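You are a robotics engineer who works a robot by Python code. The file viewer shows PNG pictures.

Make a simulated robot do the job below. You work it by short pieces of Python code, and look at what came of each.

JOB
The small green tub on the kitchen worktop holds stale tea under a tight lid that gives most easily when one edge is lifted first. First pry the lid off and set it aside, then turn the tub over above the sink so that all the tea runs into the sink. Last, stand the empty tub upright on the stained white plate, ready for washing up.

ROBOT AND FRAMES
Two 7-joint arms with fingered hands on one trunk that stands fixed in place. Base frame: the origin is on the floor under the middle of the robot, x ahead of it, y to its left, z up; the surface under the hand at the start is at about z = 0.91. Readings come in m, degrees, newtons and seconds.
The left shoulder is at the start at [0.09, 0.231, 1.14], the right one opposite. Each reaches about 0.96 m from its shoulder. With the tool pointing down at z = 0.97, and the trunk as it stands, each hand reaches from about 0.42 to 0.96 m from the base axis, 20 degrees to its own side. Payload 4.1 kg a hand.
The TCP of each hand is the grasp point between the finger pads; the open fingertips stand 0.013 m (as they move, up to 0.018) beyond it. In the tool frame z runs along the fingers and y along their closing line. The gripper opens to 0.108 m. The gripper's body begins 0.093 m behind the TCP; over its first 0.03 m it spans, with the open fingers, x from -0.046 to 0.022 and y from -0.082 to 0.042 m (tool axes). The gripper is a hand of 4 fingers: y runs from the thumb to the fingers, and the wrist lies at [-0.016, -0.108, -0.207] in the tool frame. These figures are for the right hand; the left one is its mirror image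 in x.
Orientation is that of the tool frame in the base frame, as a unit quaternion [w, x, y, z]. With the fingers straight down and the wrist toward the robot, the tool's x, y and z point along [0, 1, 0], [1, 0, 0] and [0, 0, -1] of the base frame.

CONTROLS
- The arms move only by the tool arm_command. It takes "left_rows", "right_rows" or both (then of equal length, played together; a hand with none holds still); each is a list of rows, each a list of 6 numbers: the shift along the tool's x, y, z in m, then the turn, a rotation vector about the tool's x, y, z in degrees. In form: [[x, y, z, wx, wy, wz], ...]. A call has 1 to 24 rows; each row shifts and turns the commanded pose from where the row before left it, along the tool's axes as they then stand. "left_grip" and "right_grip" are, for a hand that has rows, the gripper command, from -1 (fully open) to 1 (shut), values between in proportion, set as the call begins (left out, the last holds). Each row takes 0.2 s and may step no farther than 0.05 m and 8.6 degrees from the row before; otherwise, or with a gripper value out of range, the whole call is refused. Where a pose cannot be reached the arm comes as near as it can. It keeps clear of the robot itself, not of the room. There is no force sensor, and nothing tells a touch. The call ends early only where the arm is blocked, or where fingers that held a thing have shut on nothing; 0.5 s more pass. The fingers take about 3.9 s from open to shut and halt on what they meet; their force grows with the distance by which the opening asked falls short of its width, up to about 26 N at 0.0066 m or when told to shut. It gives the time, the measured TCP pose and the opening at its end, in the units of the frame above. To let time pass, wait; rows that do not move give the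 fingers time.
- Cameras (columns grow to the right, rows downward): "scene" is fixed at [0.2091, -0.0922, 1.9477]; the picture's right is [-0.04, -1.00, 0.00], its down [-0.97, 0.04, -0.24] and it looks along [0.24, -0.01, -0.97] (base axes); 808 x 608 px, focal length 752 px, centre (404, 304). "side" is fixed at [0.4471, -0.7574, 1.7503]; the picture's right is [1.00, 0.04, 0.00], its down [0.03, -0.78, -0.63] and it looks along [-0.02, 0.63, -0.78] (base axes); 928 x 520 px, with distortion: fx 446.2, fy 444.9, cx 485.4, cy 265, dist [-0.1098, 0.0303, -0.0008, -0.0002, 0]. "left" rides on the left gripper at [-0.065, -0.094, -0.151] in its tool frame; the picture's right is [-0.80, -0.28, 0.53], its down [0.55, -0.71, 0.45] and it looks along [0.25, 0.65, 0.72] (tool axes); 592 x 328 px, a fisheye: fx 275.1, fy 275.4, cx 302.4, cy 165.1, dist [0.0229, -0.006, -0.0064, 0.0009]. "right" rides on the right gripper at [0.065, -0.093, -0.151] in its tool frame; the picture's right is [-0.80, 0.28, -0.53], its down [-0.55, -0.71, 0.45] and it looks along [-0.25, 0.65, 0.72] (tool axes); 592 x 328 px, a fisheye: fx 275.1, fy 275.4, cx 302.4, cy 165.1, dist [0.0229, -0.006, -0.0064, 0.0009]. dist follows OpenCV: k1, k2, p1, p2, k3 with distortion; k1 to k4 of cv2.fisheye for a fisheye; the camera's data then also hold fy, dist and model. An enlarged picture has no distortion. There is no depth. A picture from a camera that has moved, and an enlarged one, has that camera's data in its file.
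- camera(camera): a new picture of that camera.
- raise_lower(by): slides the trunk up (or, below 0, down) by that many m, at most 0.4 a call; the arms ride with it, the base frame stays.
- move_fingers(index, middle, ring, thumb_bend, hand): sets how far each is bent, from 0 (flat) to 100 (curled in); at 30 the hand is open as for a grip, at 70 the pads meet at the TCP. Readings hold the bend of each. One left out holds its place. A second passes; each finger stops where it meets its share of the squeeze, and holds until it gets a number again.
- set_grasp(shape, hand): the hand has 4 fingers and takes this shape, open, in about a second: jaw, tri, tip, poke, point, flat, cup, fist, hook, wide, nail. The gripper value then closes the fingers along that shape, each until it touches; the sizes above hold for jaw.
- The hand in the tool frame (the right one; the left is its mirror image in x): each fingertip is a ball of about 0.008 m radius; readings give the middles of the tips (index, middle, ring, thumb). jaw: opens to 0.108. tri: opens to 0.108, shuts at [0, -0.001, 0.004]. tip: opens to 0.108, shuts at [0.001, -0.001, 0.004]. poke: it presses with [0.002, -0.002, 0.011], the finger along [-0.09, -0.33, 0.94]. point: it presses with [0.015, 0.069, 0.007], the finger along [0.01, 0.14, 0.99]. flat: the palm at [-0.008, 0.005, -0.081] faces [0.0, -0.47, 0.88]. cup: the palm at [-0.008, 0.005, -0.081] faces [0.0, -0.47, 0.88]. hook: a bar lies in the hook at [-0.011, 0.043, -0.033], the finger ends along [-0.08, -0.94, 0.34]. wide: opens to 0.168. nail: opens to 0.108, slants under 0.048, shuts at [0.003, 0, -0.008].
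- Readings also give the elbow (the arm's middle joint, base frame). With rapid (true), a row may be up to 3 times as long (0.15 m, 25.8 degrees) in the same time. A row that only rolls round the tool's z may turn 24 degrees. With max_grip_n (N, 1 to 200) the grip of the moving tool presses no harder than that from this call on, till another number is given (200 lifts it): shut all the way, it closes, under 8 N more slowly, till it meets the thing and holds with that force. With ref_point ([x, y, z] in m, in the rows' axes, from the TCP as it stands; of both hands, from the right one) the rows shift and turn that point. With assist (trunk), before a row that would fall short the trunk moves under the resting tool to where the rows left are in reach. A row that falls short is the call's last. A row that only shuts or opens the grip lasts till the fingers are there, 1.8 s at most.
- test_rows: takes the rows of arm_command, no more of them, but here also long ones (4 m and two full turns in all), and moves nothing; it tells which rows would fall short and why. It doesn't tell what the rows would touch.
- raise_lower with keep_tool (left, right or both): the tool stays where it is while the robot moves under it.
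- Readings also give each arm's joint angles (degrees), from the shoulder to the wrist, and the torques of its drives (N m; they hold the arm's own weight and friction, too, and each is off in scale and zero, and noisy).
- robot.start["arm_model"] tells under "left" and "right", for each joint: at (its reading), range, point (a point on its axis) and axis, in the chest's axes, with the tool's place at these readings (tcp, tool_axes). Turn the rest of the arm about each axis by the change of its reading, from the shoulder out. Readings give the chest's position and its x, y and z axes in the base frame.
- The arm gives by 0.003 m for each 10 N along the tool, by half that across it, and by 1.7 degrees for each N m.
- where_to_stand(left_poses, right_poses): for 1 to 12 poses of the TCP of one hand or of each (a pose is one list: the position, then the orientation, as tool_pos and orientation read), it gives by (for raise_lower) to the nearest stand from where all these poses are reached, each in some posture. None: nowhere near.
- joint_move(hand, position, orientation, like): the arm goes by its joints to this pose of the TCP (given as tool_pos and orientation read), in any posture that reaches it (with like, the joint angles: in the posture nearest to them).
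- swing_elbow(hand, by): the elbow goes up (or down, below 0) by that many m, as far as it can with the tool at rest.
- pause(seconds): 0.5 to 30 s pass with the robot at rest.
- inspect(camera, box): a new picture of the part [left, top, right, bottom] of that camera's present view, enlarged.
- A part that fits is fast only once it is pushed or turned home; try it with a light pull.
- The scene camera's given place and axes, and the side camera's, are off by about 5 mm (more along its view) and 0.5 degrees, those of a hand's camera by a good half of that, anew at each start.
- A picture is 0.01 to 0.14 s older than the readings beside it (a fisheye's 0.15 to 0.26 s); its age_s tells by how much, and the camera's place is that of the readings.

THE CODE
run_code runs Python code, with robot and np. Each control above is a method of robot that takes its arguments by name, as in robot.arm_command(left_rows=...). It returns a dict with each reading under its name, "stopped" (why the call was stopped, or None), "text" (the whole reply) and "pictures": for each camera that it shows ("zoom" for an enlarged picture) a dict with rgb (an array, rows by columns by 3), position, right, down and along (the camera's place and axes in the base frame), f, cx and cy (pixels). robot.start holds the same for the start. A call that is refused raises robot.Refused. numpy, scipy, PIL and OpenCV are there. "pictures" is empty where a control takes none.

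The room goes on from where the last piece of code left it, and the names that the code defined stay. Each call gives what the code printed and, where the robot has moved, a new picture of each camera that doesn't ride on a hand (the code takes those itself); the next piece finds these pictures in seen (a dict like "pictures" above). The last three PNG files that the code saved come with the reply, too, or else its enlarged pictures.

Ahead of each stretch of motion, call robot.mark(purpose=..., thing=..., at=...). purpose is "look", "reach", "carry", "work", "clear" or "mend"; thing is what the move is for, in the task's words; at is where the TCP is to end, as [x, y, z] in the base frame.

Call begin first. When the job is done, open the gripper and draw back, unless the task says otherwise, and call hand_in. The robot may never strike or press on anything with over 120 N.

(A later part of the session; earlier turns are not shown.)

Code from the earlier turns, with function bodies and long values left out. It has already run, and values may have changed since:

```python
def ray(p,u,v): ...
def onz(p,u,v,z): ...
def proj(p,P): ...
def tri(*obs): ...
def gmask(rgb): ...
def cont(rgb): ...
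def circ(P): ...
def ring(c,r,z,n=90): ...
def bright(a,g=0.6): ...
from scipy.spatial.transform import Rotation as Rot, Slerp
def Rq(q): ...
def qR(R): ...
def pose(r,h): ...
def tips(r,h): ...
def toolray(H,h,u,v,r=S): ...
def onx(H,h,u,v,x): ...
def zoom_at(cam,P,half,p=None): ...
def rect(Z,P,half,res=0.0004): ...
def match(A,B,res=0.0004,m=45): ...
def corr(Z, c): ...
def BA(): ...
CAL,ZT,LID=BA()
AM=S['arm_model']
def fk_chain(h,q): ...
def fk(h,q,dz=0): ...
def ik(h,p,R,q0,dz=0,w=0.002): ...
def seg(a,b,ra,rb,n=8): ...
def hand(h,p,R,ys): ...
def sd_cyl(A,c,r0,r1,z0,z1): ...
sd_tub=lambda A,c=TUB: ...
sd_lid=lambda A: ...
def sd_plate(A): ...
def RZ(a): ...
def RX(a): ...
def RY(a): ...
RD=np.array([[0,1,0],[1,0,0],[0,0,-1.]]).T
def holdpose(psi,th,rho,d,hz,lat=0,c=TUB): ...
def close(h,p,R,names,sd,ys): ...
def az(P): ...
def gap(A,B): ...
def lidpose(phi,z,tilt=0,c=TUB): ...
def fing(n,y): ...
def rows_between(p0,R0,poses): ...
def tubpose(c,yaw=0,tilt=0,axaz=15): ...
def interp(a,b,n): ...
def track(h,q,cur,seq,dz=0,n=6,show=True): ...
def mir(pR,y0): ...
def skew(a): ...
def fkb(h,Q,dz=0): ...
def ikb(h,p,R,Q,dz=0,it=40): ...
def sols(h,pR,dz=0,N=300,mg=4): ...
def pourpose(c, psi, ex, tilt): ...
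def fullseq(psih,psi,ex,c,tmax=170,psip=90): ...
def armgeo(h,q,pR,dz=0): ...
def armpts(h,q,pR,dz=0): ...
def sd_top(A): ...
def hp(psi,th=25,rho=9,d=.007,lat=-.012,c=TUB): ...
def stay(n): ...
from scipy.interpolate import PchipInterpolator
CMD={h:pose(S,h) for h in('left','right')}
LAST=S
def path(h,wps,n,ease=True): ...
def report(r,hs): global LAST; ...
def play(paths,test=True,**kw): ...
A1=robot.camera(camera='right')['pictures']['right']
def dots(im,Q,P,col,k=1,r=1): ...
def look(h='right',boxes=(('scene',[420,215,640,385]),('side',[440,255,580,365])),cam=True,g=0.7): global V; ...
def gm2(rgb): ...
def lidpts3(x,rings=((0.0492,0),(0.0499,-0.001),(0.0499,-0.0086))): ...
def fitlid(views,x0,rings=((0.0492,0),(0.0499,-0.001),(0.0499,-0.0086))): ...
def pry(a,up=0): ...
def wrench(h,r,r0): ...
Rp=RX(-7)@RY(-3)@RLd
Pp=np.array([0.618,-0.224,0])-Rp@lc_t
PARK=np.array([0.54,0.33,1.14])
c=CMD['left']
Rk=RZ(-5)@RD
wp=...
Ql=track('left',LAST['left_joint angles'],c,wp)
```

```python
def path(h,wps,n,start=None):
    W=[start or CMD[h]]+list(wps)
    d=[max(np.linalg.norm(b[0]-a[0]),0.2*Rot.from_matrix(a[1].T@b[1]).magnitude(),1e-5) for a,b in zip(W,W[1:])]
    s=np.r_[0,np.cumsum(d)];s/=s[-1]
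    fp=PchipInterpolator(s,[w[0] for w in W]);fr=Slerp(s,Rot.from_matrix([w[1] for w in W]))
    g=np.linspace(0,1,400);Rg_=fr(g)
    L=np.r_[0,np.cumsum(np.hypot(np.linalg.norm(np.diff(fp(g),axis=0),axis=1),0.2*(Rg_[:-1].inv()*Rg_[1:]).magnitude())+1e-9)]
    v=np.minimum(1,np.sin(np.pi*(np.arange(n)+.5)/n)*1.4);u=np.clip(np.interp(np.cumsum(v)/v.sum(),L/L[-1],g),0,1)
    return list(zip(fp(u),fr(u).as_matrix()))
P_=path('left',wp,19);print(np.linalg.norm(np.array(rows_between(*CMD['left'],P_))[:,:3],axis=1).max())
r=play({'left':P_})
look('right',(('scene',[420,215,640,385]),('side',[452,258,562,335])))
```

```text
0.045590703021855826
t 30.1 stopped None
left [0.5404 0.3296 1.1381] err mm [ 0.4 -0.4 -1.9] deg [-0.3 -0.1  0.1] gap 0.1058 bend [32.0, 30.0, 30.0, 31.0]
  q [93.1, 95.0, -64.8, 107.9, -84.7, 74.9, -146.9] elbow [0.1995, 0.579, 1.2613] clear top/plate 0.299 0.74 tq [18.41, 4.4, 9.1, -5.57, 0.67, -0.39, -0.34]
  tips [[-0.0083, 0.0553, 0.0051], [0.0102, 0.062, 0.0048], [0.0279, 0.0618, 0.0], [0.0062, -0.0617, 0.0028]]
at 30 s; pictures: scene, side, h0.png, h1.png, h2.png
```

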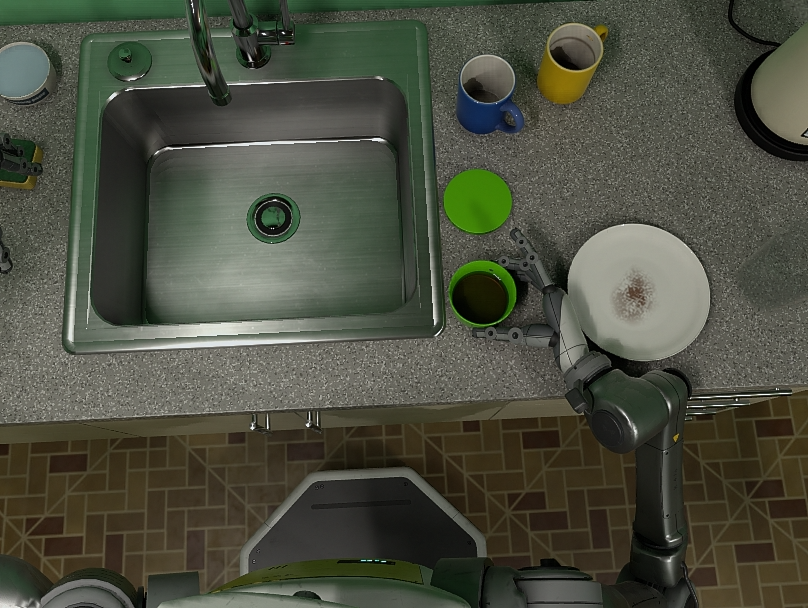

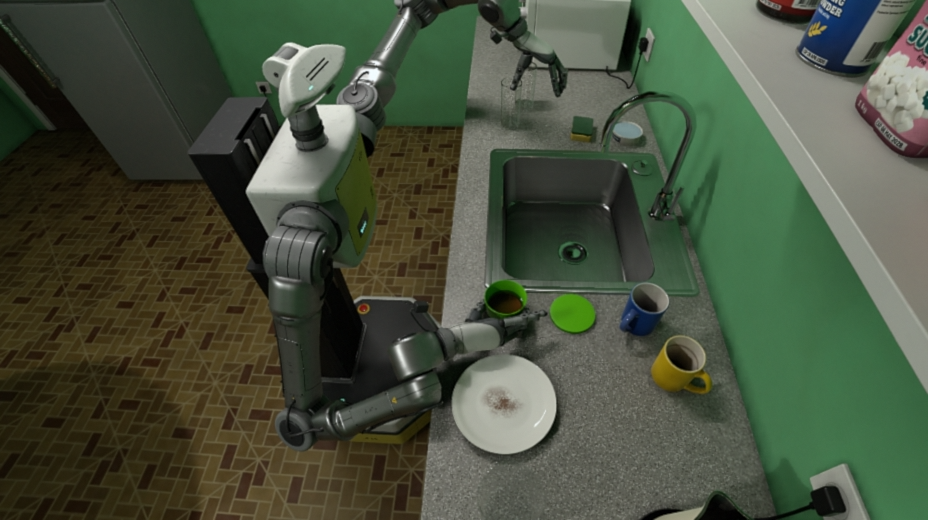

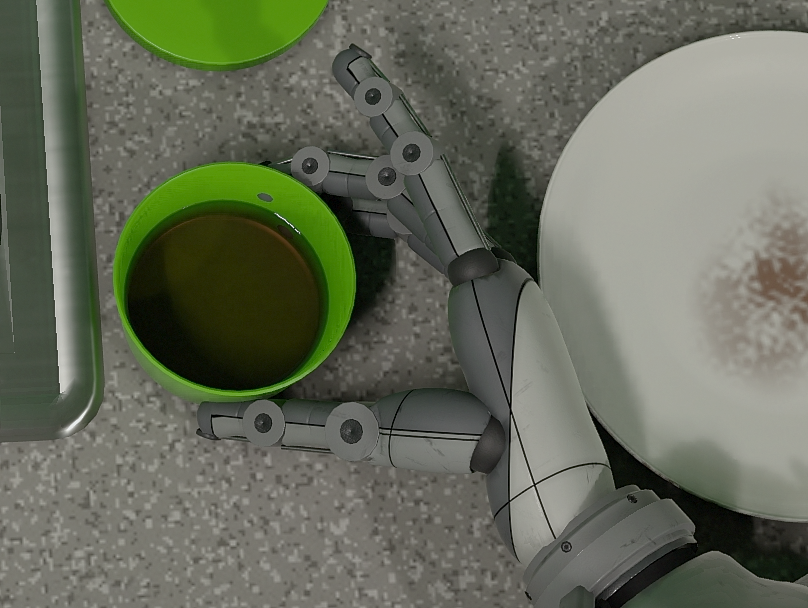

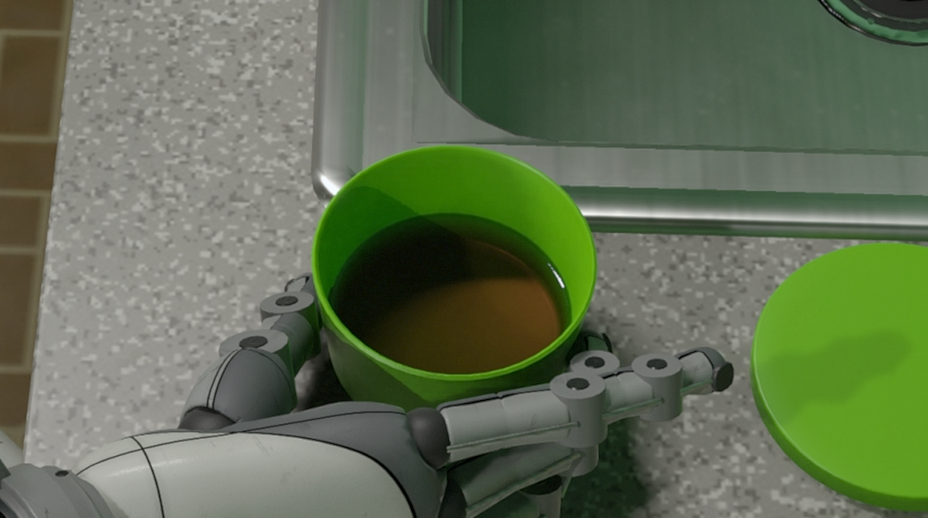

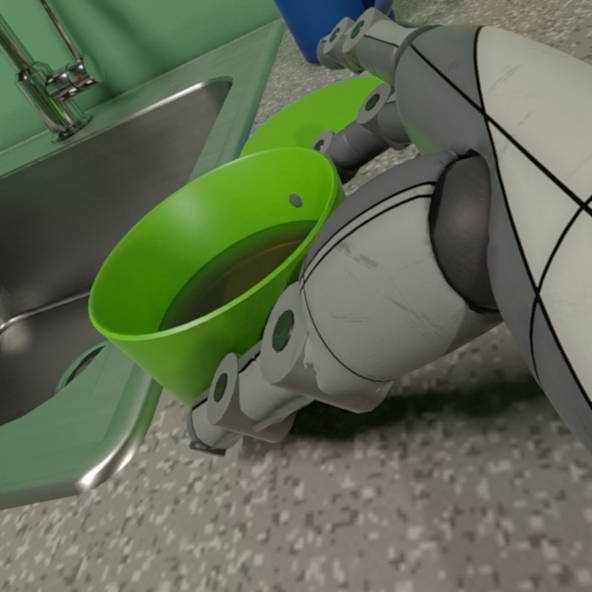

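```python
report(LAST,['right'])
Qs_,Qd_=V['scene'],V['side']
for z in (0.961,0.963): print(circ([onz(Qs_,*q,z) for q in[(114,278),(356,280),(232,162),(236,397)]]),circ([onz(Qd_,*q,z) for q in[(312,260),(597,262),(455,145),(452,379)]]))
SC2=corr(seen['scene'],CAL['scene']);SD2=corr(seen['side'],CAL['side'])
print('spout',tri((SC2,221,100),(SD2,603,151),(corr(A1,CAL['right']),236/2,252/2)))
TAP=np.vstack([seg((0.69,0.115,1.095),(0.69,0.115,1.18),0.014,0.013)]+[[[0.785-0.095*np.cos(a),0.115,1.17+0.095*np.sin(a),0.013]] for a in np.linspace(0,np.pi,16)]+[seg((0.88,0.115,0.91),(0.88,0.115,1.17),0.025,0.013)])
def yaw_tilt(yaw,tilt,axaz):
    ax=np.array([np.cos(np.radians(axaz)),np.sin(np.radians(axaz)),0]);return Rot.from_rotvec(-ax*np.radians(tilt)).as_matrix()@RZ(yaw)
pH,RHm=pose(LAST,'right');TUB3=np.array([0.4665,-0.2125,ZT])
cT=RHm.T@(TUB3+[0,0,0.026]-pH)
def TP(c,psi,tilt=0,ex=115):
    R=yaw_tilt(psi-74,tilt,ex-180+psi)@RHm;return np.array(c)-R@cT,R
ysR={'thumb':-0.04,'index':0.11,'middle':0.056,'ring':0.047}
def sim(h,q,start,seq,n=10,show=True):
    Q=np.radians([q]);cur=start;rg=np.array(AM[h]['range']);out=[]
    off=fkb(h,Q)[0][0]-start[0]
    for s in seq:
        mt=mp=mf=mj=mh=9e9
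        for pp in interp(cur,s,n):
            Q,e,pts=ikb(h,pp[0]+off,pp[1],Q,0,6);qd=np.degrees(Q[0]);A=armpts(h,qd,pp);Hd=np.vstack(list(hand(h,*pp,ysR).values()))
            mt=min(mt,sd_top(A).min());mh=min(mh,sd_top(Hd).min());mp=min(mp,sd_plate(np.vstack([A,Hd])).min());mf=min(mf,gap(np.vstack([A,Hd]),TAP));mj=min(mj,np.minimum(qd-rg[:,0],rg[:,1]-qd).min())
        cur=s;out.append((qd,mt,mp,mf,mj))
        if show:print(qd.round(0),'elb',pts[0,3].round(2),'wr',pts[0,5].round(2),'top %.3f hand %.3f plate %.3f tap %.3f joint %.0f'%(mt,mh,mp,mf,mj))
    return out
qR0=LAST['right_joint angles']
for z0 in (1.02,1.06):
    sq=[TP(TUB3+[0,0,0.08],76),TP([0.53,-0.12,z0],90),TP([0.60,0.0,z0],100)]+[TP([0.60,0.0,z0+(1.09-z0)*(t/180)**1.5],100,t) for t in(30,60,90,120,145,170)]
    sim('right',qR0,(pH,RHm),sq);print(robot.test_rows(right_rows=rows_between(pH,RHm,sq))['text'].split('\n')[0])
```

```text
t 30.1 stopped None
right [ 0.4549 -0.2198  0.9393] err mm [-0.9  2.   0.1] deg [-0.2  0.2  0. ] gap 0.1281 bend [3.0, 34.0, 42.0, 30.0]
  q [-9.8, 30.8, 19.9, 133.3, -107.9, 55.2, -137.2] elbow [0.0334, -0.4448, 0.7905] clear top/plate 0.015 0.02 tq [4.79, 9.19, 4.76, 6.3, 1.09, -1.41, -0.02]
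  tips [[0.0126, 0.0993, -0.0239], [-0.0069, 0.0547, 0.0075], [-0.0302, 0.0454, 0.0032], [-0.0035, -0.0396, 0.0077]]
(array([ 0.466 , -0.2128,  0.0459]), np.float64(0.00012640670178547695)) (array([ 0.4663, -0.2123,  0.0457]), np.float64(8.268656841387157e-05))
(array([ 0.4655, -0.2125,  0.0458]), np.float64(0.00012614920947599654)) (array([ 0.4663, -0.2137,  0.0456]), np.float64(8.247695869579255e-05))
spout (array([0.6847, 0.1025, 1.1185]), [np.float64(0.004358417596030122), np.float64(0.0038162104953809316), np.float64(0.0035593149784346628)])
[  -3.   36.   24.  135. -105.   61. -128.] elb [ 0.08 -0.48  0.81] wr [ 0.29 -0.38  1.05] top 0.021 hand 0.009 plate 0.018 tap 0.382 joint 9
[  18.   35.    7.  124. -106.   64. -129.] elb [ 0.22 -0.46  0.83] wr [ 0.4  -0.33  1.08] top 0.000 hand 0.060 plate 0.013 tap 0.249 joint 9
[  34.   25.   -7.  106. -109.   62. -136.] elb [ 0.32 -0.37  0.85] wr [ 0.51 -0.23  1.08] top -0.067 hand 0.087 plate 0.000 tap 0.106 joint 22
[  44.   33.  -13.  113. -121.   70. -139.] elb [ 0.37 -0.4   0.91] wr [ 0.48 -0.19  1.14] top -0.094 hand 0.090 plate -0.057 tap 0.079 joint 31
[  56.   37.  -23.  120. -134.   80. -144.] elb [ 0.41 -0.4   0.99] wr [ 0.44 -0.13  1.18] top -0.063 hand 0.093 plate -0.074 tap 0.057 joint 24
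[  68.   37.  -36.  126. -148.   92. -152.] elb [ 0.44 -0.38  1.05] wr [ 0.4  -0.07  1.18] top 0.008 hand 0.102 plate -0.004 tap 0.049 joint 16
[  79.   36.  -52.  130. -162.  102. -163.] elb [ 0.46 -0.34  1.11] wr [ 0.37 -0.02  1.15] top 0.073 hand 0.117 plate 0.057 tap 0.049 joint 2
[  86.   34.  -66.  132. -174.  107. -174.] elb [ 0.47 -0.32  1.14] wr [ 0.35 -0.    1.1 ] top 0.121 hand 0.081 plate 0.104 tap 0.053 joint -10
[  93.   33.  -82.  133. -186.  110. -185.] elb [ 0.47 -0.29  1.18] wr [ 0.35 -0.    1.05] top 0.099 hand 0.051 plate 0.142 tap 0.059 joint -22
every row is in reach
[  -3.   36.   24.  135. -105.   61. -128.] elb [ 0.08 -0.48  0.81] wr [ 0.29 -0.38  1.05] top 0.021 hand 0.009 plate 0.018 tap 0.382 joint 9
[  24.   38.    9.  124. -105.   67. -123.] elb [ 0.25 -0.47  0.86] wr [ 0.4  -0.33  1.12] top 0.004 hand 0.064 plate 0.022 tap 0.247 joint 9
[  39.   27.   -6.  107. -108.   64. -131.] elb [ 0.34 -0.38  0.87] wr [ 0.51 -0.23  1.12] top -0.090 hand 0.127 plate -0.008 tap 0.102 joint 21
[  49.   35.  -13.  112. -119.   72. -136.] elb [ 0.38 -0.41  0.95] wr [ 0.48 -0.19  1.18] top -0.097 hand 0.129 plate -0.073 tap 0.080 joint 32
[  61.   39.  -23.  119. -131.   81. -142.] elb [ 0.42 -0.4   1.02] wr [ 0.44 -0.13  1.21] top -0.031 hand 0.129 plate -0.048 tap 0.057 joint 25
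[  73.   39.  -36.  124. -144.   92. -150.] elb [ 0.44 -0.38  1.08] wr [ 0.4  -0.07  1.2 ] top 0.042 hand 0.133 plate 0.030 tap 0.049 joint 20
[  83.   37.  -52.  129. -158.  101. -161.] elb [ 0.46 -0.34  1.13] wr [ 0.37 -0.02  1.16] top 0.104 hand 0.141 plate 0.088 tap 0.049 joint 6
[  89.   35.  -67.  132. -171.  107. -171.] elb [ 0.46 -0.31  1.17] wr [ 0.35 -0.    1.11] top 0.146 hand 0.092 plate 0.131 tap 0.053 joint -7
[  95.   33.  -84.  133. -184.  111. -182.] elb [ 0.47 -0.29  1.19] wr [ 0.35 -0.    1.06] top 0.102 hand 0.054 plate 0.164 tap 0.056 joint -20
every row is in reach
at 30 s; pictures: scene, side
```

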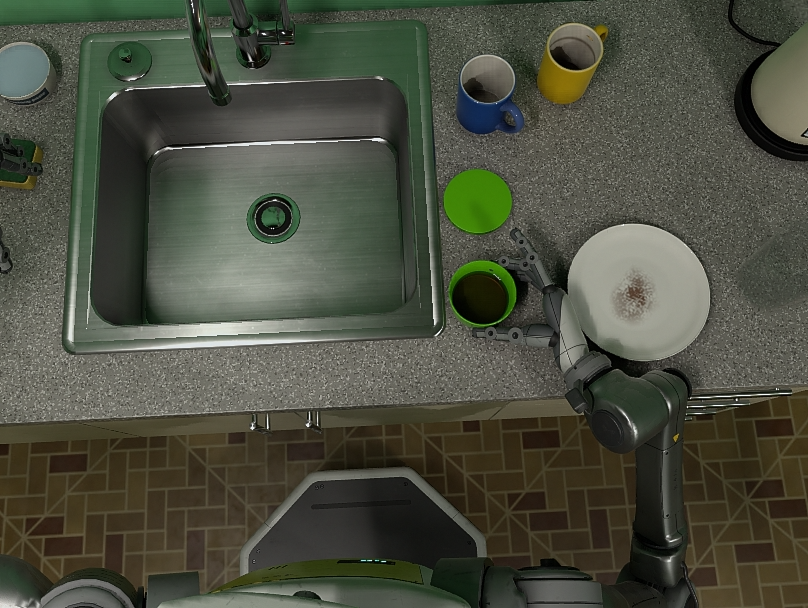

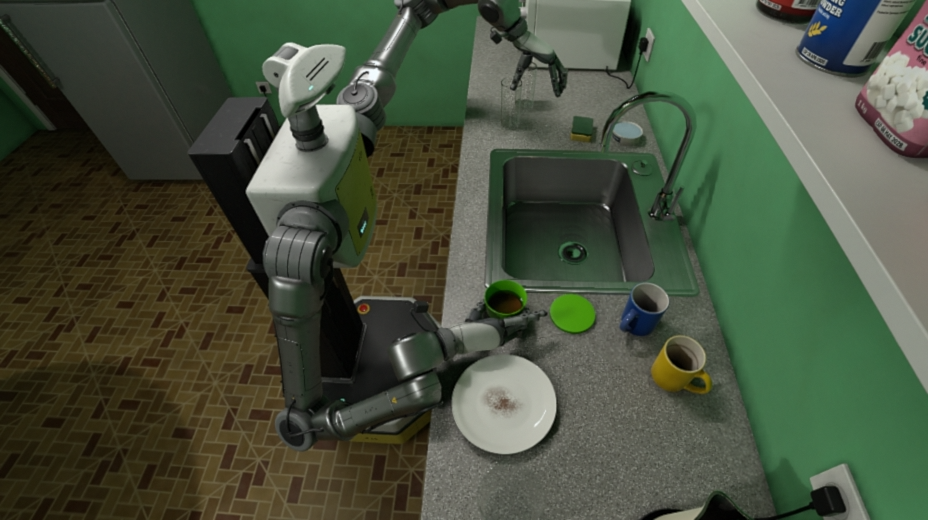

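```python
def swing(h,q,pR,zt,show=False):
    Q=np.radians([q]);P0,R0_=fkb(h,Q)[:2];rg=np.array(AM[h]['range']);mt=9;L=0
    for k in range(600):
        P,M,pts,axs=fkb(h,Q);J=np.concatenate([np.cross(axs[0],P[0]-pts[0]),axs[0]],1).T
        nv=np.linalg.svd(J)[2][-1]
        if k==0: nv*=np.sign(fkb(h,Q+1e-3*nv)[2][0,3,2]-pts[0,3,2])
        else: nv*=np.sign(nv@nv0)
        nv0=nv;Qn=ikb(h,P0[0],R0_[0],Q+0.02*nv,0,2)[0];qd=np.degrees(Qn[0])
        if np.minimum(qd-rg[:,0],rg[:,1]-qd).min()<3 or pts[0,3,2]>=zt:break
        Q=Qn;L+=0.02;A=armpts(h,qd,pR);mt=min(mt,sd_top(A).min(),sd_plate(A).min())
    return np.degrees(Q[0]),pts[0,3],mt,L
for c,psi in (([0.49,-0.18,1.02],85),([0.51,-0.14,1.02],85),([0.52,-0.14,1.03],90),([0.50,-0.10,1.03],95),([0.54,-0.10,1.03],85),([0.55,-0.06,1.04],85),([0.53,-0.05,1.04],90),([0.56,-0.12,1.04],80)):
    sq=[TP(TUB3+[0,0.005,0.06],75),TP(c,psi)];o=sim('right',qR0,(pH,RHm),sq,show=False)
    q2,el,mt,L=swing('right',o[-1][0],sq[-1],1.12)
    print(c,psi,'before',o[-1][0].round(),'top %.3f plate %.3f'%o[-1][1:3],'after',q2.round(),el.round(2),round(mt,3),round(L,2))
```

```text
[0.49, -0.18, 1.02] 85 before [   8.   39.   18.  129. -101.   64. -129.] top 0.035 plate 0.044 after [  11.   92.  -22.  130.  -80.    3. -128.] [ 0.12 -0.62  1.12] 0.037 1.7
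[0.51, -0.14, 1.02] 85 before [  14.   36.   12.  130. -109.   65. -124.] top 0.018 plate 0.027 after [  33.   88.  -32.  132. -125.   15.  -76.] [ 0.18 -0.61  1.12] 0.019 1.9
[0.52, -0.14, 1.03] 90 before [  17.   37.   11.  124. -102.   65. -129.] top 0.009 plate 0.020 after [  37.   88.  -45.  125.  -73.    4. -134.] [ 0.19 -0.61  1.12] 0.01 1.94
[0.5, -0.1, 1.03] 95 before [  19.   35.    7.  126. -103.   66. -128.] top 0.005 plate 0.020 after [  45.   85.  -50.  127.  -86.    6. -120.] [ 0.22 -0.6   1.12] 0.008 1.84
[0.54, -0.1, 1.03] 85 before [  21.   33.    7.  127. -116.   67. -120.] top -0.000 plate 0.022 after [  49.   82.  -43.  131. -134.   23.  -65.] [ 0.24 -0.59  1.12] 0.006 1.94
[0.55, -0.06, 1.04] 85 before [  27.   29.    2.  128. -123.   69. -115.] top -0.022 plate 0.022 after [  58.   76.  -49.  132. -140.   30.  -57.] [ 0.28 -0.57  1.12] -0.022 1.92
[0.53, -0.05, 1.04] 90 before [  26.   30.    1.  127. -118.   68. -118.] top -0.020 plate 0.023 after [  58.   76.  -49.  131. -133.   25.  -65.] [ 0.28 -0.57  1.12] -0.02 1.9
[0.56, -0.12, 1.04] 80 before [  23.   33.    9.  127. -119.   68. -116.] top 0.002 plate 0.018 after [  47.   82.  -39.  130. -135.   26.  -62.] [ 0.23 -0.59  1.12] 0.007 1.86
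at 30 s; pictures: none, as the robot has not moved
```

```python
TAP[:,1]-=0.008;TAP[:,0]-=0.004
S1=[TP(TUB3+[0,0.003,0.05],75),TP([0.50,-0.16,1.025],85)]
o=sim('right',qR0,(pH,RHm),S1)
for ze in (1.08,1.18):
    q2,el,mt,L=swing('right',o[-1][0],S1[-1],ze);print('swing',q2.round(),el)
    for psi,ex,cx,cy in ((100,115,0.60,-0.01),(100,108,0.60,-0.01),(95,115,0.61,-0.02),(105,108,0.60,-0.01),(110,105,0.60,-0.01),(100,115,0.63,-0.03),(90,120,0.62,-0.02)):
        sq=[TP([cx,cy,1.01],psi)]+[TP([cx,cy,1.01+0.07*(t/180)**1.5],psi,t,ex) for t in(30,60,90,120,145,165)]
        oo=sim('right',q2,S1[-1],sq,n=8,show=False)
        print('  ',(psi,ex,cx,cy),'top %.3f tap %.3f'%(min(a[1] for a in oo),min(a[3] for a in oo)),'margins',[round(a[4]) for a in oo],oo[0][0].round(),oo[-1][0].round())
```

```text
[  -7.   33.   21.  135. -108.   58. -132.] elb [ 0.05 -0.46  0.8 ] wr [ 0.29 -0.38  1.02] top 0.018 hand 0.006 plate 0.015 tap 0.378 joint 9
[  12.   38.   15.  130. -105.   65. -125.] elb [ 0.18 -0.48  0.83] wr [ 0.35 -0.36  1.08] top 0.030 hand 0.034 plate 0.038 tap 0.295 joint 10
swing [  16.   84.  -16.  130. -102.   16. -104.] [ 0.1459 -0.6149  1.0802]
   (100, 115, 0.6, -0.01) top -0.002 tap 0.046 margins [16, 31, 23, 17, 9, -2, -11] [  45.   54.  -39.  106.  -91.   28. -130.] [ 106.   31.  -94.  132. -175.  111. -164.]
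   (100, 108, 0.6, -0.01) top -0.002 tap 0.036 margins [16, 32, 26, 23, 13, 3, -2] [  45.   54.  -39.  106.  -91.   28. -130.] [ 114.   22.  -98.  120. -157.  117. -155.]
   (95, 115, 0.61, -0.02) top 0.003 tap 0.040 margins [16, 29, 23, 19, 9, 0, -8] [  45.   55.  -37.  108. -102.   28. -118.] [ 107.   30.  -95.  128. -172.  113. -162.]
   (105, 108, 0.6, -0.01) top -0.017 tap 0.039 margins [17, 29, 28, 23, 17, 6, 0] [  44.   51.  -37.  102.  -80.   31. -144.] [ 112.   25.  -97.  125. -163.  115. -158.]
   (110, 105, 0.6, -0.01) top -0.028 tap 0.039 margins [17, 18, 30, 25, 19, 7, 0] [  44.   49.  -36.   98.  -72.   37. -155.] [ 112.   25.  -97.  124. -161.  115. -158.]
   (100, 115, 0.63, -0.03) top -0.011 tap 0.037 margins [17, 32, 29, 21, 8, -5, -16] [  44.   52.  -37.  100.  -82.   30. -142.] [ 100.   37.  -91.  131. -180.  105. -169.]
   (90, 120, 0.62, -0.02) top -0.008 tap 0.036 margins [16, 27, 21, 13, 2, -8, -16] [  44.   53.  -33.  111. -115.   33. -105.] [ 102.   34.  -93.  131. -180.  108. -167.]
swing [  42.   97.  -42.  136. -141.   10.  -54.] [ 0.1585 -0.6088  1.1802]
   (100, 115, 0.6, -0.01) top 0.095 tap 0.046 margins [11, 27, 22, 18, 16, 16, 13] [  84.   68.  -86.  110. -131.   -1.  -66.] [ 136.   12. -123.  126. -151.  101. -121.]
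   (100, 108, 0.6, -0.01) top 0.103 tap 0.036 margins [11, 29, 26, 25, 25, 23, 18] [  84.   68.  -86.  110. -131.   -1.  -66.] [ 147.   -2. -129.  114. -126.   88. -116.]
   (95, 115, 0.61, -0.02) top 0.093 tap 0.040 margins [11, 27, 22, 19, 19, 16, 11] [  76.   69.  -75.  112. -131.    7.  -69.] [ 130.   16. -118.  124. -151.  104. -130.]
   (105, 108, 0.6, -0.01) top 0.105 tap 0.039 margins [11, 23, 23, 19, 16, 13, 10] [  93.   67.  -97.  107. -135.  -10.  -59.] [ 157.  -12. -137.  117. -126.   76. -101.]
   (110, 105, 0.6, -0.01) top 0.101 tap 0.039 margins [12, 15, 15, 9, 6, 2, -5] [  97.   65. -102.  103. -141.  -18.  -53.] [ 169.  -28. -143.  115. -120.   58.  -90.]
   (100, 115, 0.63, -0.03) top 0.098 tap 0.037 margins [12, 24, 21, 18, 16, 14, 12] [  91.   68.  -95.  104. -134.   -8.  -60.] [ 139.    9. -132.  124. -152.   95. -113.]
   (90, 120, 0.62, -0.02) top 0.088 tap 0.036 margins [10, 25, 20, 17, 10, 4, -1] [  67.   67.  -63.  114. -135.   18.  -67.] [ 121.   25. -112.  128. -165.  106. -141.]
at 30 s; pictures: none, as the robot has not moved
```

```python
CMD['right']=((pH+CMD['right'][0])/2,RHm)
V0=V['right']
robot.mark(purpose='carry',thing='small green tub',at=TP([0.585,-0.01,1.01],95)[0].tolist())
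r=play({'right':path('right',S1,11)})
look('right',(('scene',[370,190,610,370]),('side',[452,225,582,315])))
```

```text
t 33.2 stopped None
right [ 0.4925 -0.1712  1.0286] err mm [ 2.5 -1.8  0.4] deg [ 0.1 -0.4 -0.4] gap 0.1281 bend [3.0, 34.0, 42.0, 30.0]
  q [11.4, 38.3, 15.2, 129.9, -104.7, 63.9, -125.6] elbow [0.1708, -0.4792, 0.8299] clear top/plate 0.032 0.038 tq [10.47, 10.46, 5.7, 4.03, 0.82, -1.66, -0.01]
  tips [[0.0126, 0.0993, -0.0239], [-0.0069, 0.0547, 0.0075], [-0.0302, 0.0454, 0.0032], [-0.0035, -0.0396, 0.0077]]
at 33 s; pictures: scene, side, h0.png, h1.png, h2.png
```

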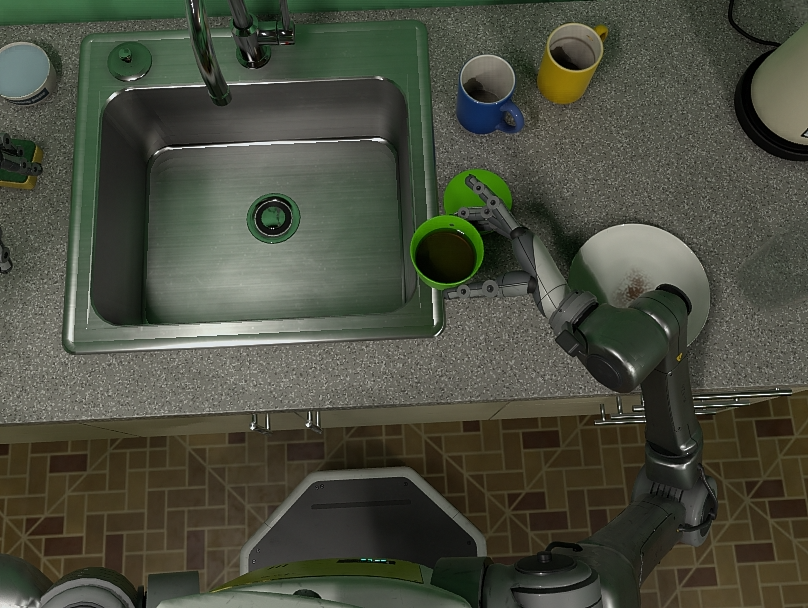

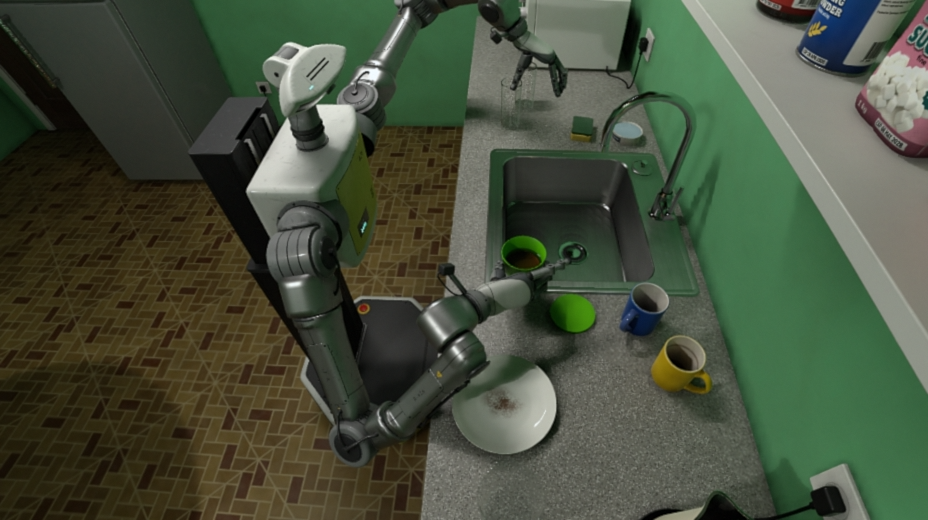

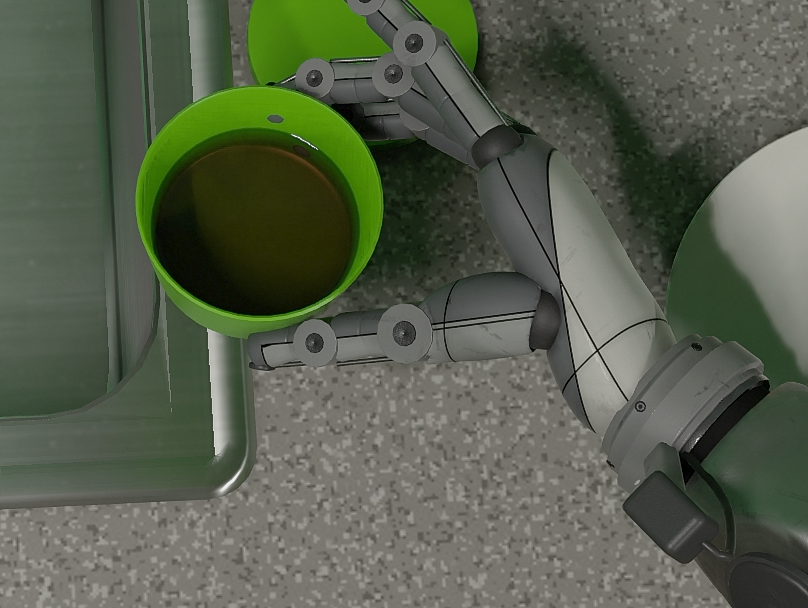

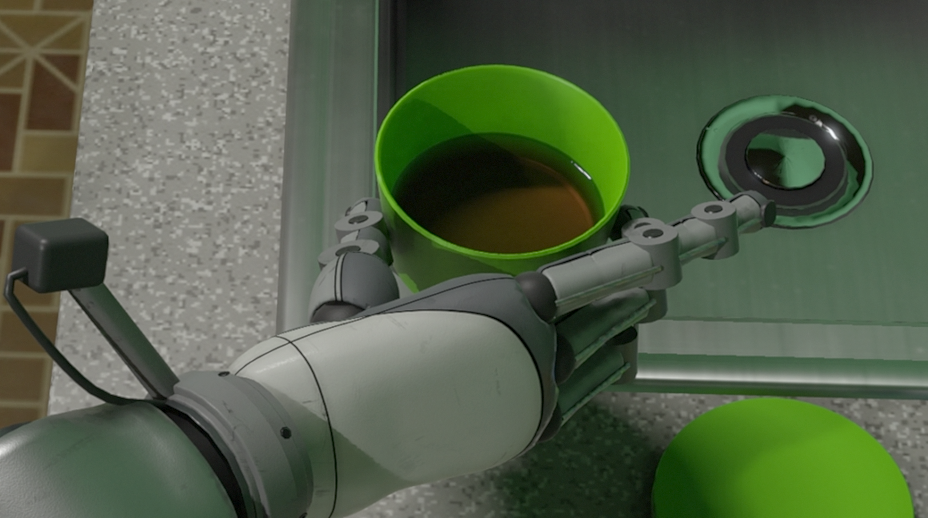

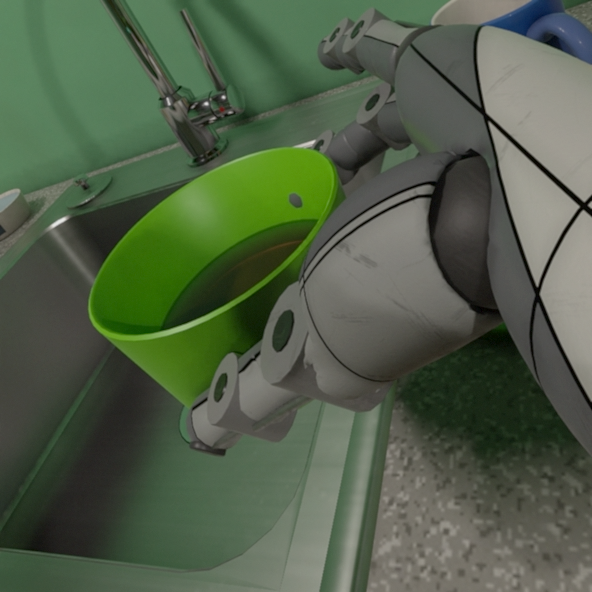

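```python
r=robot.swing_elbow(hand='right',by=0.34);print(r['text'].split('\n')[0]);report(r,['right'])
pc=pose(r,'right')
for psi,ex,cx,cy in ((95,112,0.585,-0.01),(100,110,0.585,-0.01),(92,112,0.59,-0.015)):
    sq=[TP([cx,cy,1.01],psi)]+[TP([cx,cy,1.01+0.07*(t/180)**1.5],psi,t,ex) for t in(30,60,90,120,145,168)]
    sim('right',r['right_joint angles'],pc,sq);print(robot.test_rows(right_rows=rows_between(*pc,sq))['text'].split('\n')[0])
```

```text
t: 35.5
t 35.5 stopped None
right [ 0.4921 -0.1717  1.0292] err mm [ 2.1 -2.3  1. ] deg [ 0.1 -0.  -0.2] gap 0.1281 bend [3.0, 34.0, 42.0, 30.0]
  q [34.3, 95.7, -35.4, 133.5, -131.0, 8.6, -66.3] elbow [0.155, -0.6136, 1.1675] clear top/plate 0.121 0.105 tq [9.34, 13.02, 10.73, -0.84, 0.25, -1.14, 0.21]
  tips [[0.0126, 0.0993, -0.0239], [-0.0069, 0.0547, 0.0075], [-0.0302, 0.0454, 0.0032], [-0.0035, -0.0396, 0.0077]]
[  63.   67.  -60.  116. -124.   15.  -81.] elb [ 0.34 -0.53  1.1 ] wr [ 0.47 -0.23  1.07] top 0.105 hand 0.077 plate 0.090 tap 0.119 joint 12
[  79.   66.  -65.  121. -127.   37.  -92.] elb [ 0.36 -0.5   1.17] wr [ 0.45 -0.18  1.13] top 0.112 hand 0.080 plate 0.096 tap 0.090 joint 23
[  93.   59.  -71.  124. -131.   61. -102.] elb [ 0.39 -0.45  1.23] wr [ 0.42 -0.12  1.18] top 0.167 hand 0.084 plate 0.158 tap 0.064 joint 20
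[ 105.   48.  -79.  125. -135.   82. -112.] elb [ 0.42 -0.36  1.28] wr [ 0.38 -0.05  1.18] top 0.201 hand 0.094 plate 0.207 tap 0.051 joint 19
[ 115.   35.  -89.  124. -140.   98. -123.] elb [ 0.43 -0.27  1.32] wr [0.35 0.01 1.14] top 0.181 hand 0.110 plate 0.252 tap 0.050 joint 17
[ 121.   24.  -99.  123. -145.  107. -132.] elb [ 0.42 -0.19  1.33] wr [0.34 0.03 1.1 ] top 0.139 hand 0.076 plate 0.291 tap 0.052 joint 8
[ 125.   15. -109.  122. -149.  114. -141.] elb [ 0.41 -0.13  1.33] wr [0.34 0.04 1.05] top 0.089 hand 0.044 plate 0.317 tap 0.060 joint 1
every row is in reach
[  81.   69.  -84.  112. -118.   -0.  -81.] elb [ 0.35 -0.51  1.17] wr [ 0.49 -0.24  1.07] top 0.105 hand 0.077 plate 0.103 tap 0.111 joint 12
[  94.   68.  -86.  118. -123.   23.  -90.] elb [ 0.36 -0.49  1.24] wr [ 0.47 -0.19  1.14] top 0.112 hand 0.079 plate 0.133 tap 0.083 joint 26
[ 107.   61.  -89.  122. -128.   47.  -98.] elb [ 0.37 -0.44  1.3 ] wr [ 0.43 -0.13  1.18] top 0.170 hand 0.085 plate 0.210 tap 0.060 joint 22
[ 119.   49.  -94.  124. -131.   68. -106.] elb [ 0.39 -0.35  1.35] wr [ 0.39 -0.06  1.18] top 0.205 hand 0.096 plate 0.262 tap 0.050 joint 20
[ 127.   34. -101.  124. -135.   86. -114.] elb [ 0.39 -0.24  1.38] wr [0.35 0.   1.15] top 0.185 hand 0.111 plate 0.306 tap 0.050 joint 20
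[ 132.   21. -109.  122. -138.   98. -122.] elb [ 0.38 -0.15  1.38] wr [0.34 0.03 1.1 ] top 0.142 hand 0.079 plate 0.312 tap 0.055 joint 17
[ 134.    9. -118.  121. -141.  106. -129.] elb [ 0.36 -0.08  1.36] wr [0.34 0.03 1.05] top 0.092 hand 0.046 plate 0.315 tap 0.062 joint 9
every row is in reach
[  59.   65.  -54.  117. -128.   21.  -78.] elb [ 0.33 -0.53  1.08] wr [ 0.47 -0.23  1.07] top 0.092 hand 0.077 plate 0.072 tap 0.128 joint 12
[  75.   65.  -61.  122. -129.   43.  -90.] elb [ 0.36 -0.5   1.15] wr [ 0.45 -0.18  1.13] top 0.100 hand 0.080 plate 0.079 tap 0.098 joint 22
[  90.   58.  -67.  124. -132.   66. -102.] elb [ 0.4  -0.45  1.21] wr [ 0.42 -0.12  1.18] top 0.166 hand 0.084 plate 0.145 tap 0.069 joint 20
[ 103.   47.  -76.  124. -136.   86. -113.] elb [ 0.43 -0.36  1.27] wr [ 0.39 -0.04  1.18] top 0.201 hand 0.094 plate 0.197 tap 0.050 joint 19
[ 113.   35.  -87.  123. -141.  101. -124.] elb [ 0.43 -0.27  1.31] wr [0.36 0.01 1.14] top 0.181 hand 0.110 plate 0.242 tap 0.046 joint 14
[ 119.   25.  -97.  121. -145.  110. -134.] elb [ 0.43 -0.19  1.32] wr [0.35 0.04 1.1 ] top 0.139 hand 0.076 plate 0.282 tap 0.047 joint 5
[ 123.   16. -108.  120. -149.  115. -143.] elb [ 0.41 -0.13  1.32] wr [0.35 0.04 1.05] top 0.089 hand 0.044 plate 0.309 tap 0.054 joint -0
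every row is in reach
at 35 s; pictures: scene, side
```

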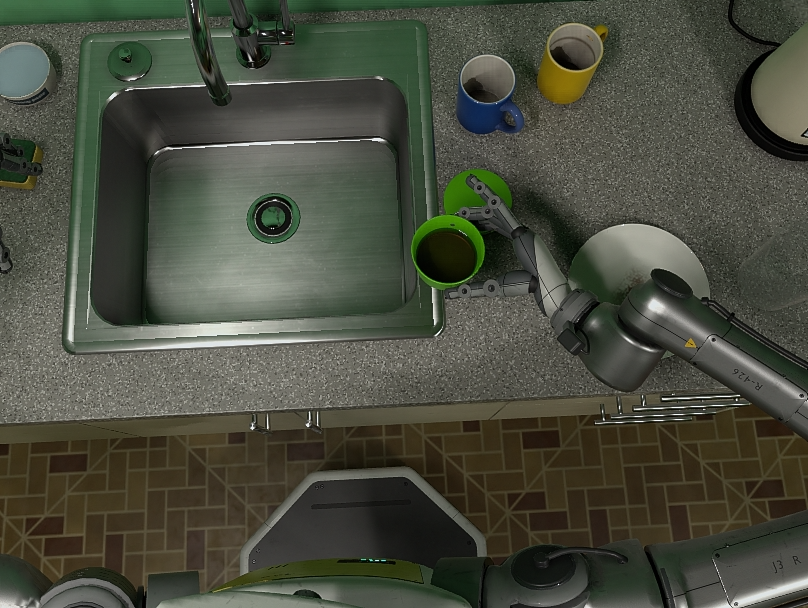

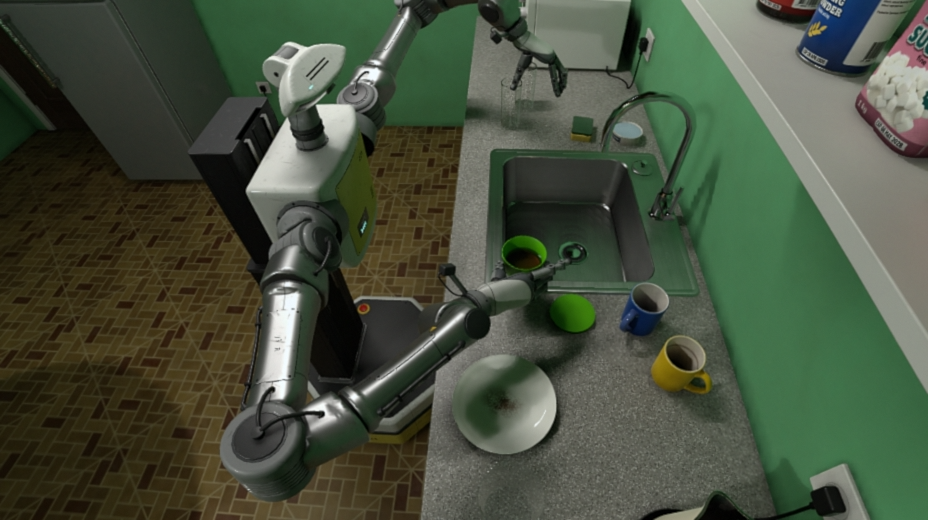

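```python
def PP(t): return TP([0.585,-0.01,1.0+0.083*(t/180)**1.5],99,t,111)
r=play({'right':path('right',[PP(0)],10)})
o=sim('right',r['right_joint angles'],pose(r,'right'),[PP(t) for t in(30,60,90,120,145,168)])
if r['stopped'] is None and min(a[1] for a in o)>0.04 and min(a[4] for a in o[:4])>5:
    robot.mark(purpose='work',thing='stale tea in the green tub, into the sink',at=PP(168)[0].tolist())
    d=np.array([2,4,6,6,6,5,4,4,4,4,4,4,4,4,4,4,4,4,4,5,5,5,4,2.]);T=np.cumsum(d);print(T[-1])
    r=play({'right':[PP(t) for t in T]})
look('right',(('scene',[120,60,460,340]),('side',[480,150,700,300])))
```

```text
t 37.9 stopped None
right [ 0.5807 -0.0248  1.0061] err mm [ 3.1 -3.3  2.9] deg [ 0.  -0.1 -0.2] gap 0.1281 bend [3.0, 34.0, 42.0, 30.0]
  q [74.7, 68.7, -77.4, 112.1, -118.4, 2.7, -83.4] elbow [0.345, -0.5202, 1.1484] clear top/plate 0.098 0.121 tq [17.93, 7.85, 10.89, 0.28, 0.72, -1.28, -0.02]
  tips [[0.0126, 0.0993, -0.0239], [-0.0069, 0.0547, 0.0075], [-0.0302, 0.0454, 0.0032], [-0.0035, -0.0396, 0.0077]]
[  86.   67.  -77.  119. -125.   28.  -91.] elb [ 0.36 -0.5   1.2 ] wr [ 0.46 -0.19  1.13] top 0.104 hand 0.072 plate 0.128 tap 0.086 joint 25
[ 100.   61.  -81.  123. -130.   52. -100.] elb [ 0.38 -0.45  1.26] wr [ 0.42 -0.13  1.17] top 0.159 hand 0.075 plate 0.181 tap 0.062 joint 21
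[ 112.   49.  -87.  126. -134.   74. -109.] elb [ 0.41 -0.36  1.31] wr [ 0.38 -0.06  1.18] top 0.196 hand 0.087 plate 0.231 tap 0.052 joint 18
[ 121.   35.  -95.  125. -138.   91. -118.] elb [ 0.41 -0.26  1.35] wr [0.35 0.   1.14] top 0.180 hand 0.105 plate 0.275 tap 0.052 joint 18
[ 126.   23. -104.  124. -142.  102. -127.] elb [ 0.4  -0.17  1.36] wr [0.34 0.03 1.1 ] top 0.139 hand 0.077 plate 0.311 tap 0.056 joint 13
[ 130.   13. -113.  123. -146.  110. -135.] elb [ 0.39 -0.11  1.35] wr [0.33 0.03 1.05] top 0.092 hand 0.047 plate 0.312 tap 0.063 joint 5
102.0
t 43.1 stopped None
right [ 0.573  -0.0135  1.0417] err mm [ 0.8 -1.3  0.8] deg [ 0.1 -0.2  0.2] gap 0.1281 bend [3.0, 34.0, 42.0, 30.0]
  q [117.2, 44.2, -91.7, 125.9, -136.0, 79.9, -111.4] elbow [0.4072, -0.3209, 1.3386] clear top/plate 0.196 0.293 tq [18.04, 5.23, 8.33, -3.64, -0.74, 0.47, 0.15]
  tips [[0.0126, 0.0993, -0.0239], [-0.0069, 0.0547, 0.0075], [-0.0302, 0.0454, 0.0032], [-0.0035, -0.0396, 0.0077]]
at 43 s; pictures: scene, side, h0.png, h1.png, h2.png
```

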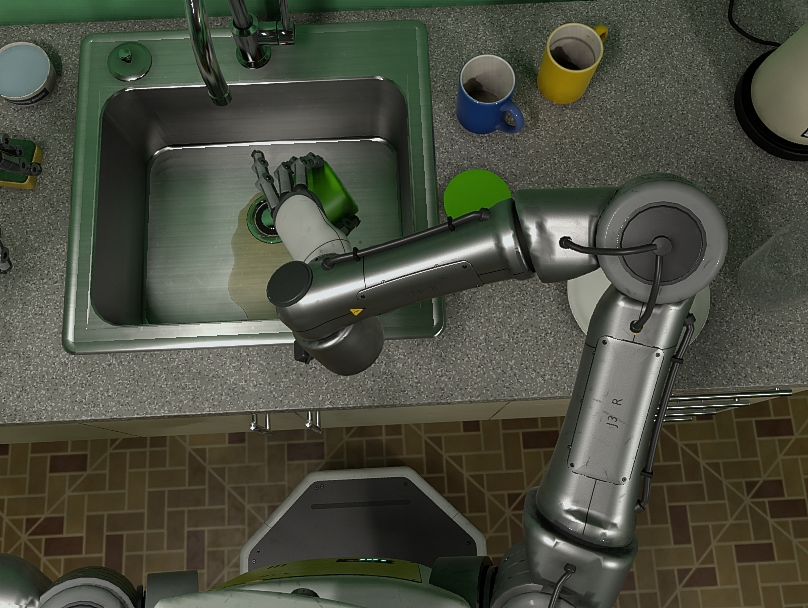

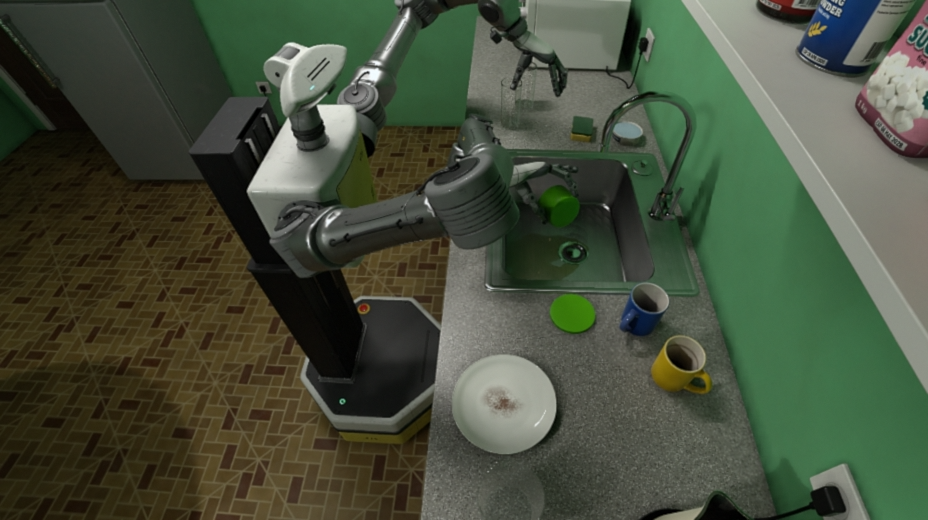

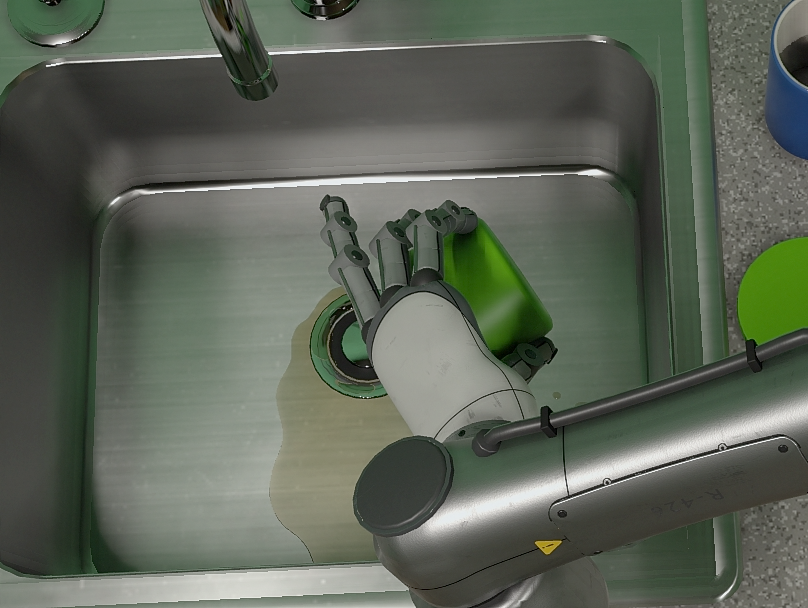

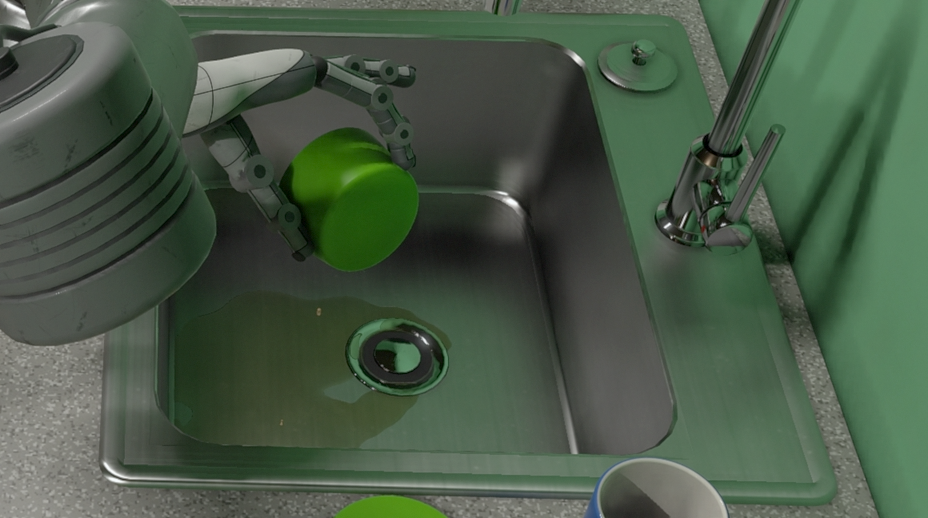

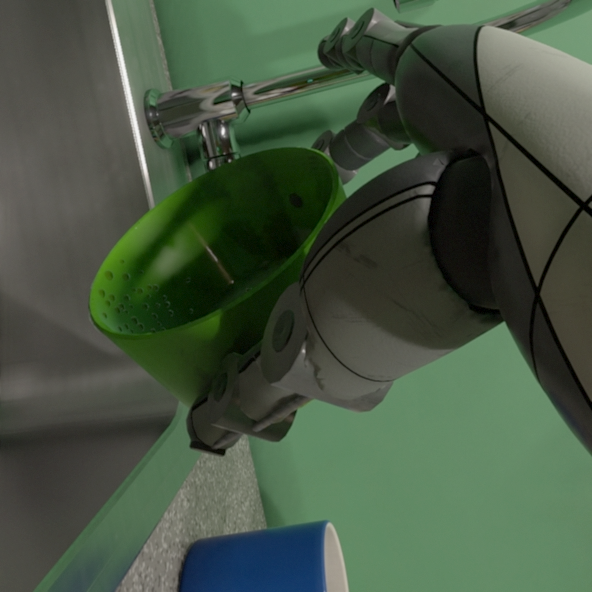

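```python
d=np.array([3,6,7.5,7.5,7.5,7.5,7.5,7,6,4.5,2]);T=102+np.cumsum(d);print(T[-1])
r=play({'right':[PP(t) for t in T]+[PP(T[-1])]*9})
look('right',(('scene',[690,190,808,350]),('side',[440,420,590,520])))
```

```text
168.0
t 47.4 stopped None
right [ 0.5722 -0.0123  1.0741] err mm [ 1.2 -2.1  1.1] deg [ 0.3 -0.3  0. ] gap 0.1281 bend [3.0, 34.0, 42.0, 31.0]
  q [132.3, 12.0, -116.0, 122.4, -144.3, 108.1, -131.1] elbow [0.3739, -0.0967, 1.3631] clear top/plate 0.093 0.352 tq [15.84, 11.16, 2.46, -2.78, -0.5, 1.19, 0.07]
  tips [[0.0126, 0.0993, -0.0239], [-0.0069, 0.0547, 0.0075], [-0.0302, 0.0454, 0.0032], [-0.0035, -0.0396, 0.0077]]
at 47 s; pictures: scene, side, h0.png, h1.png, h2.png
```

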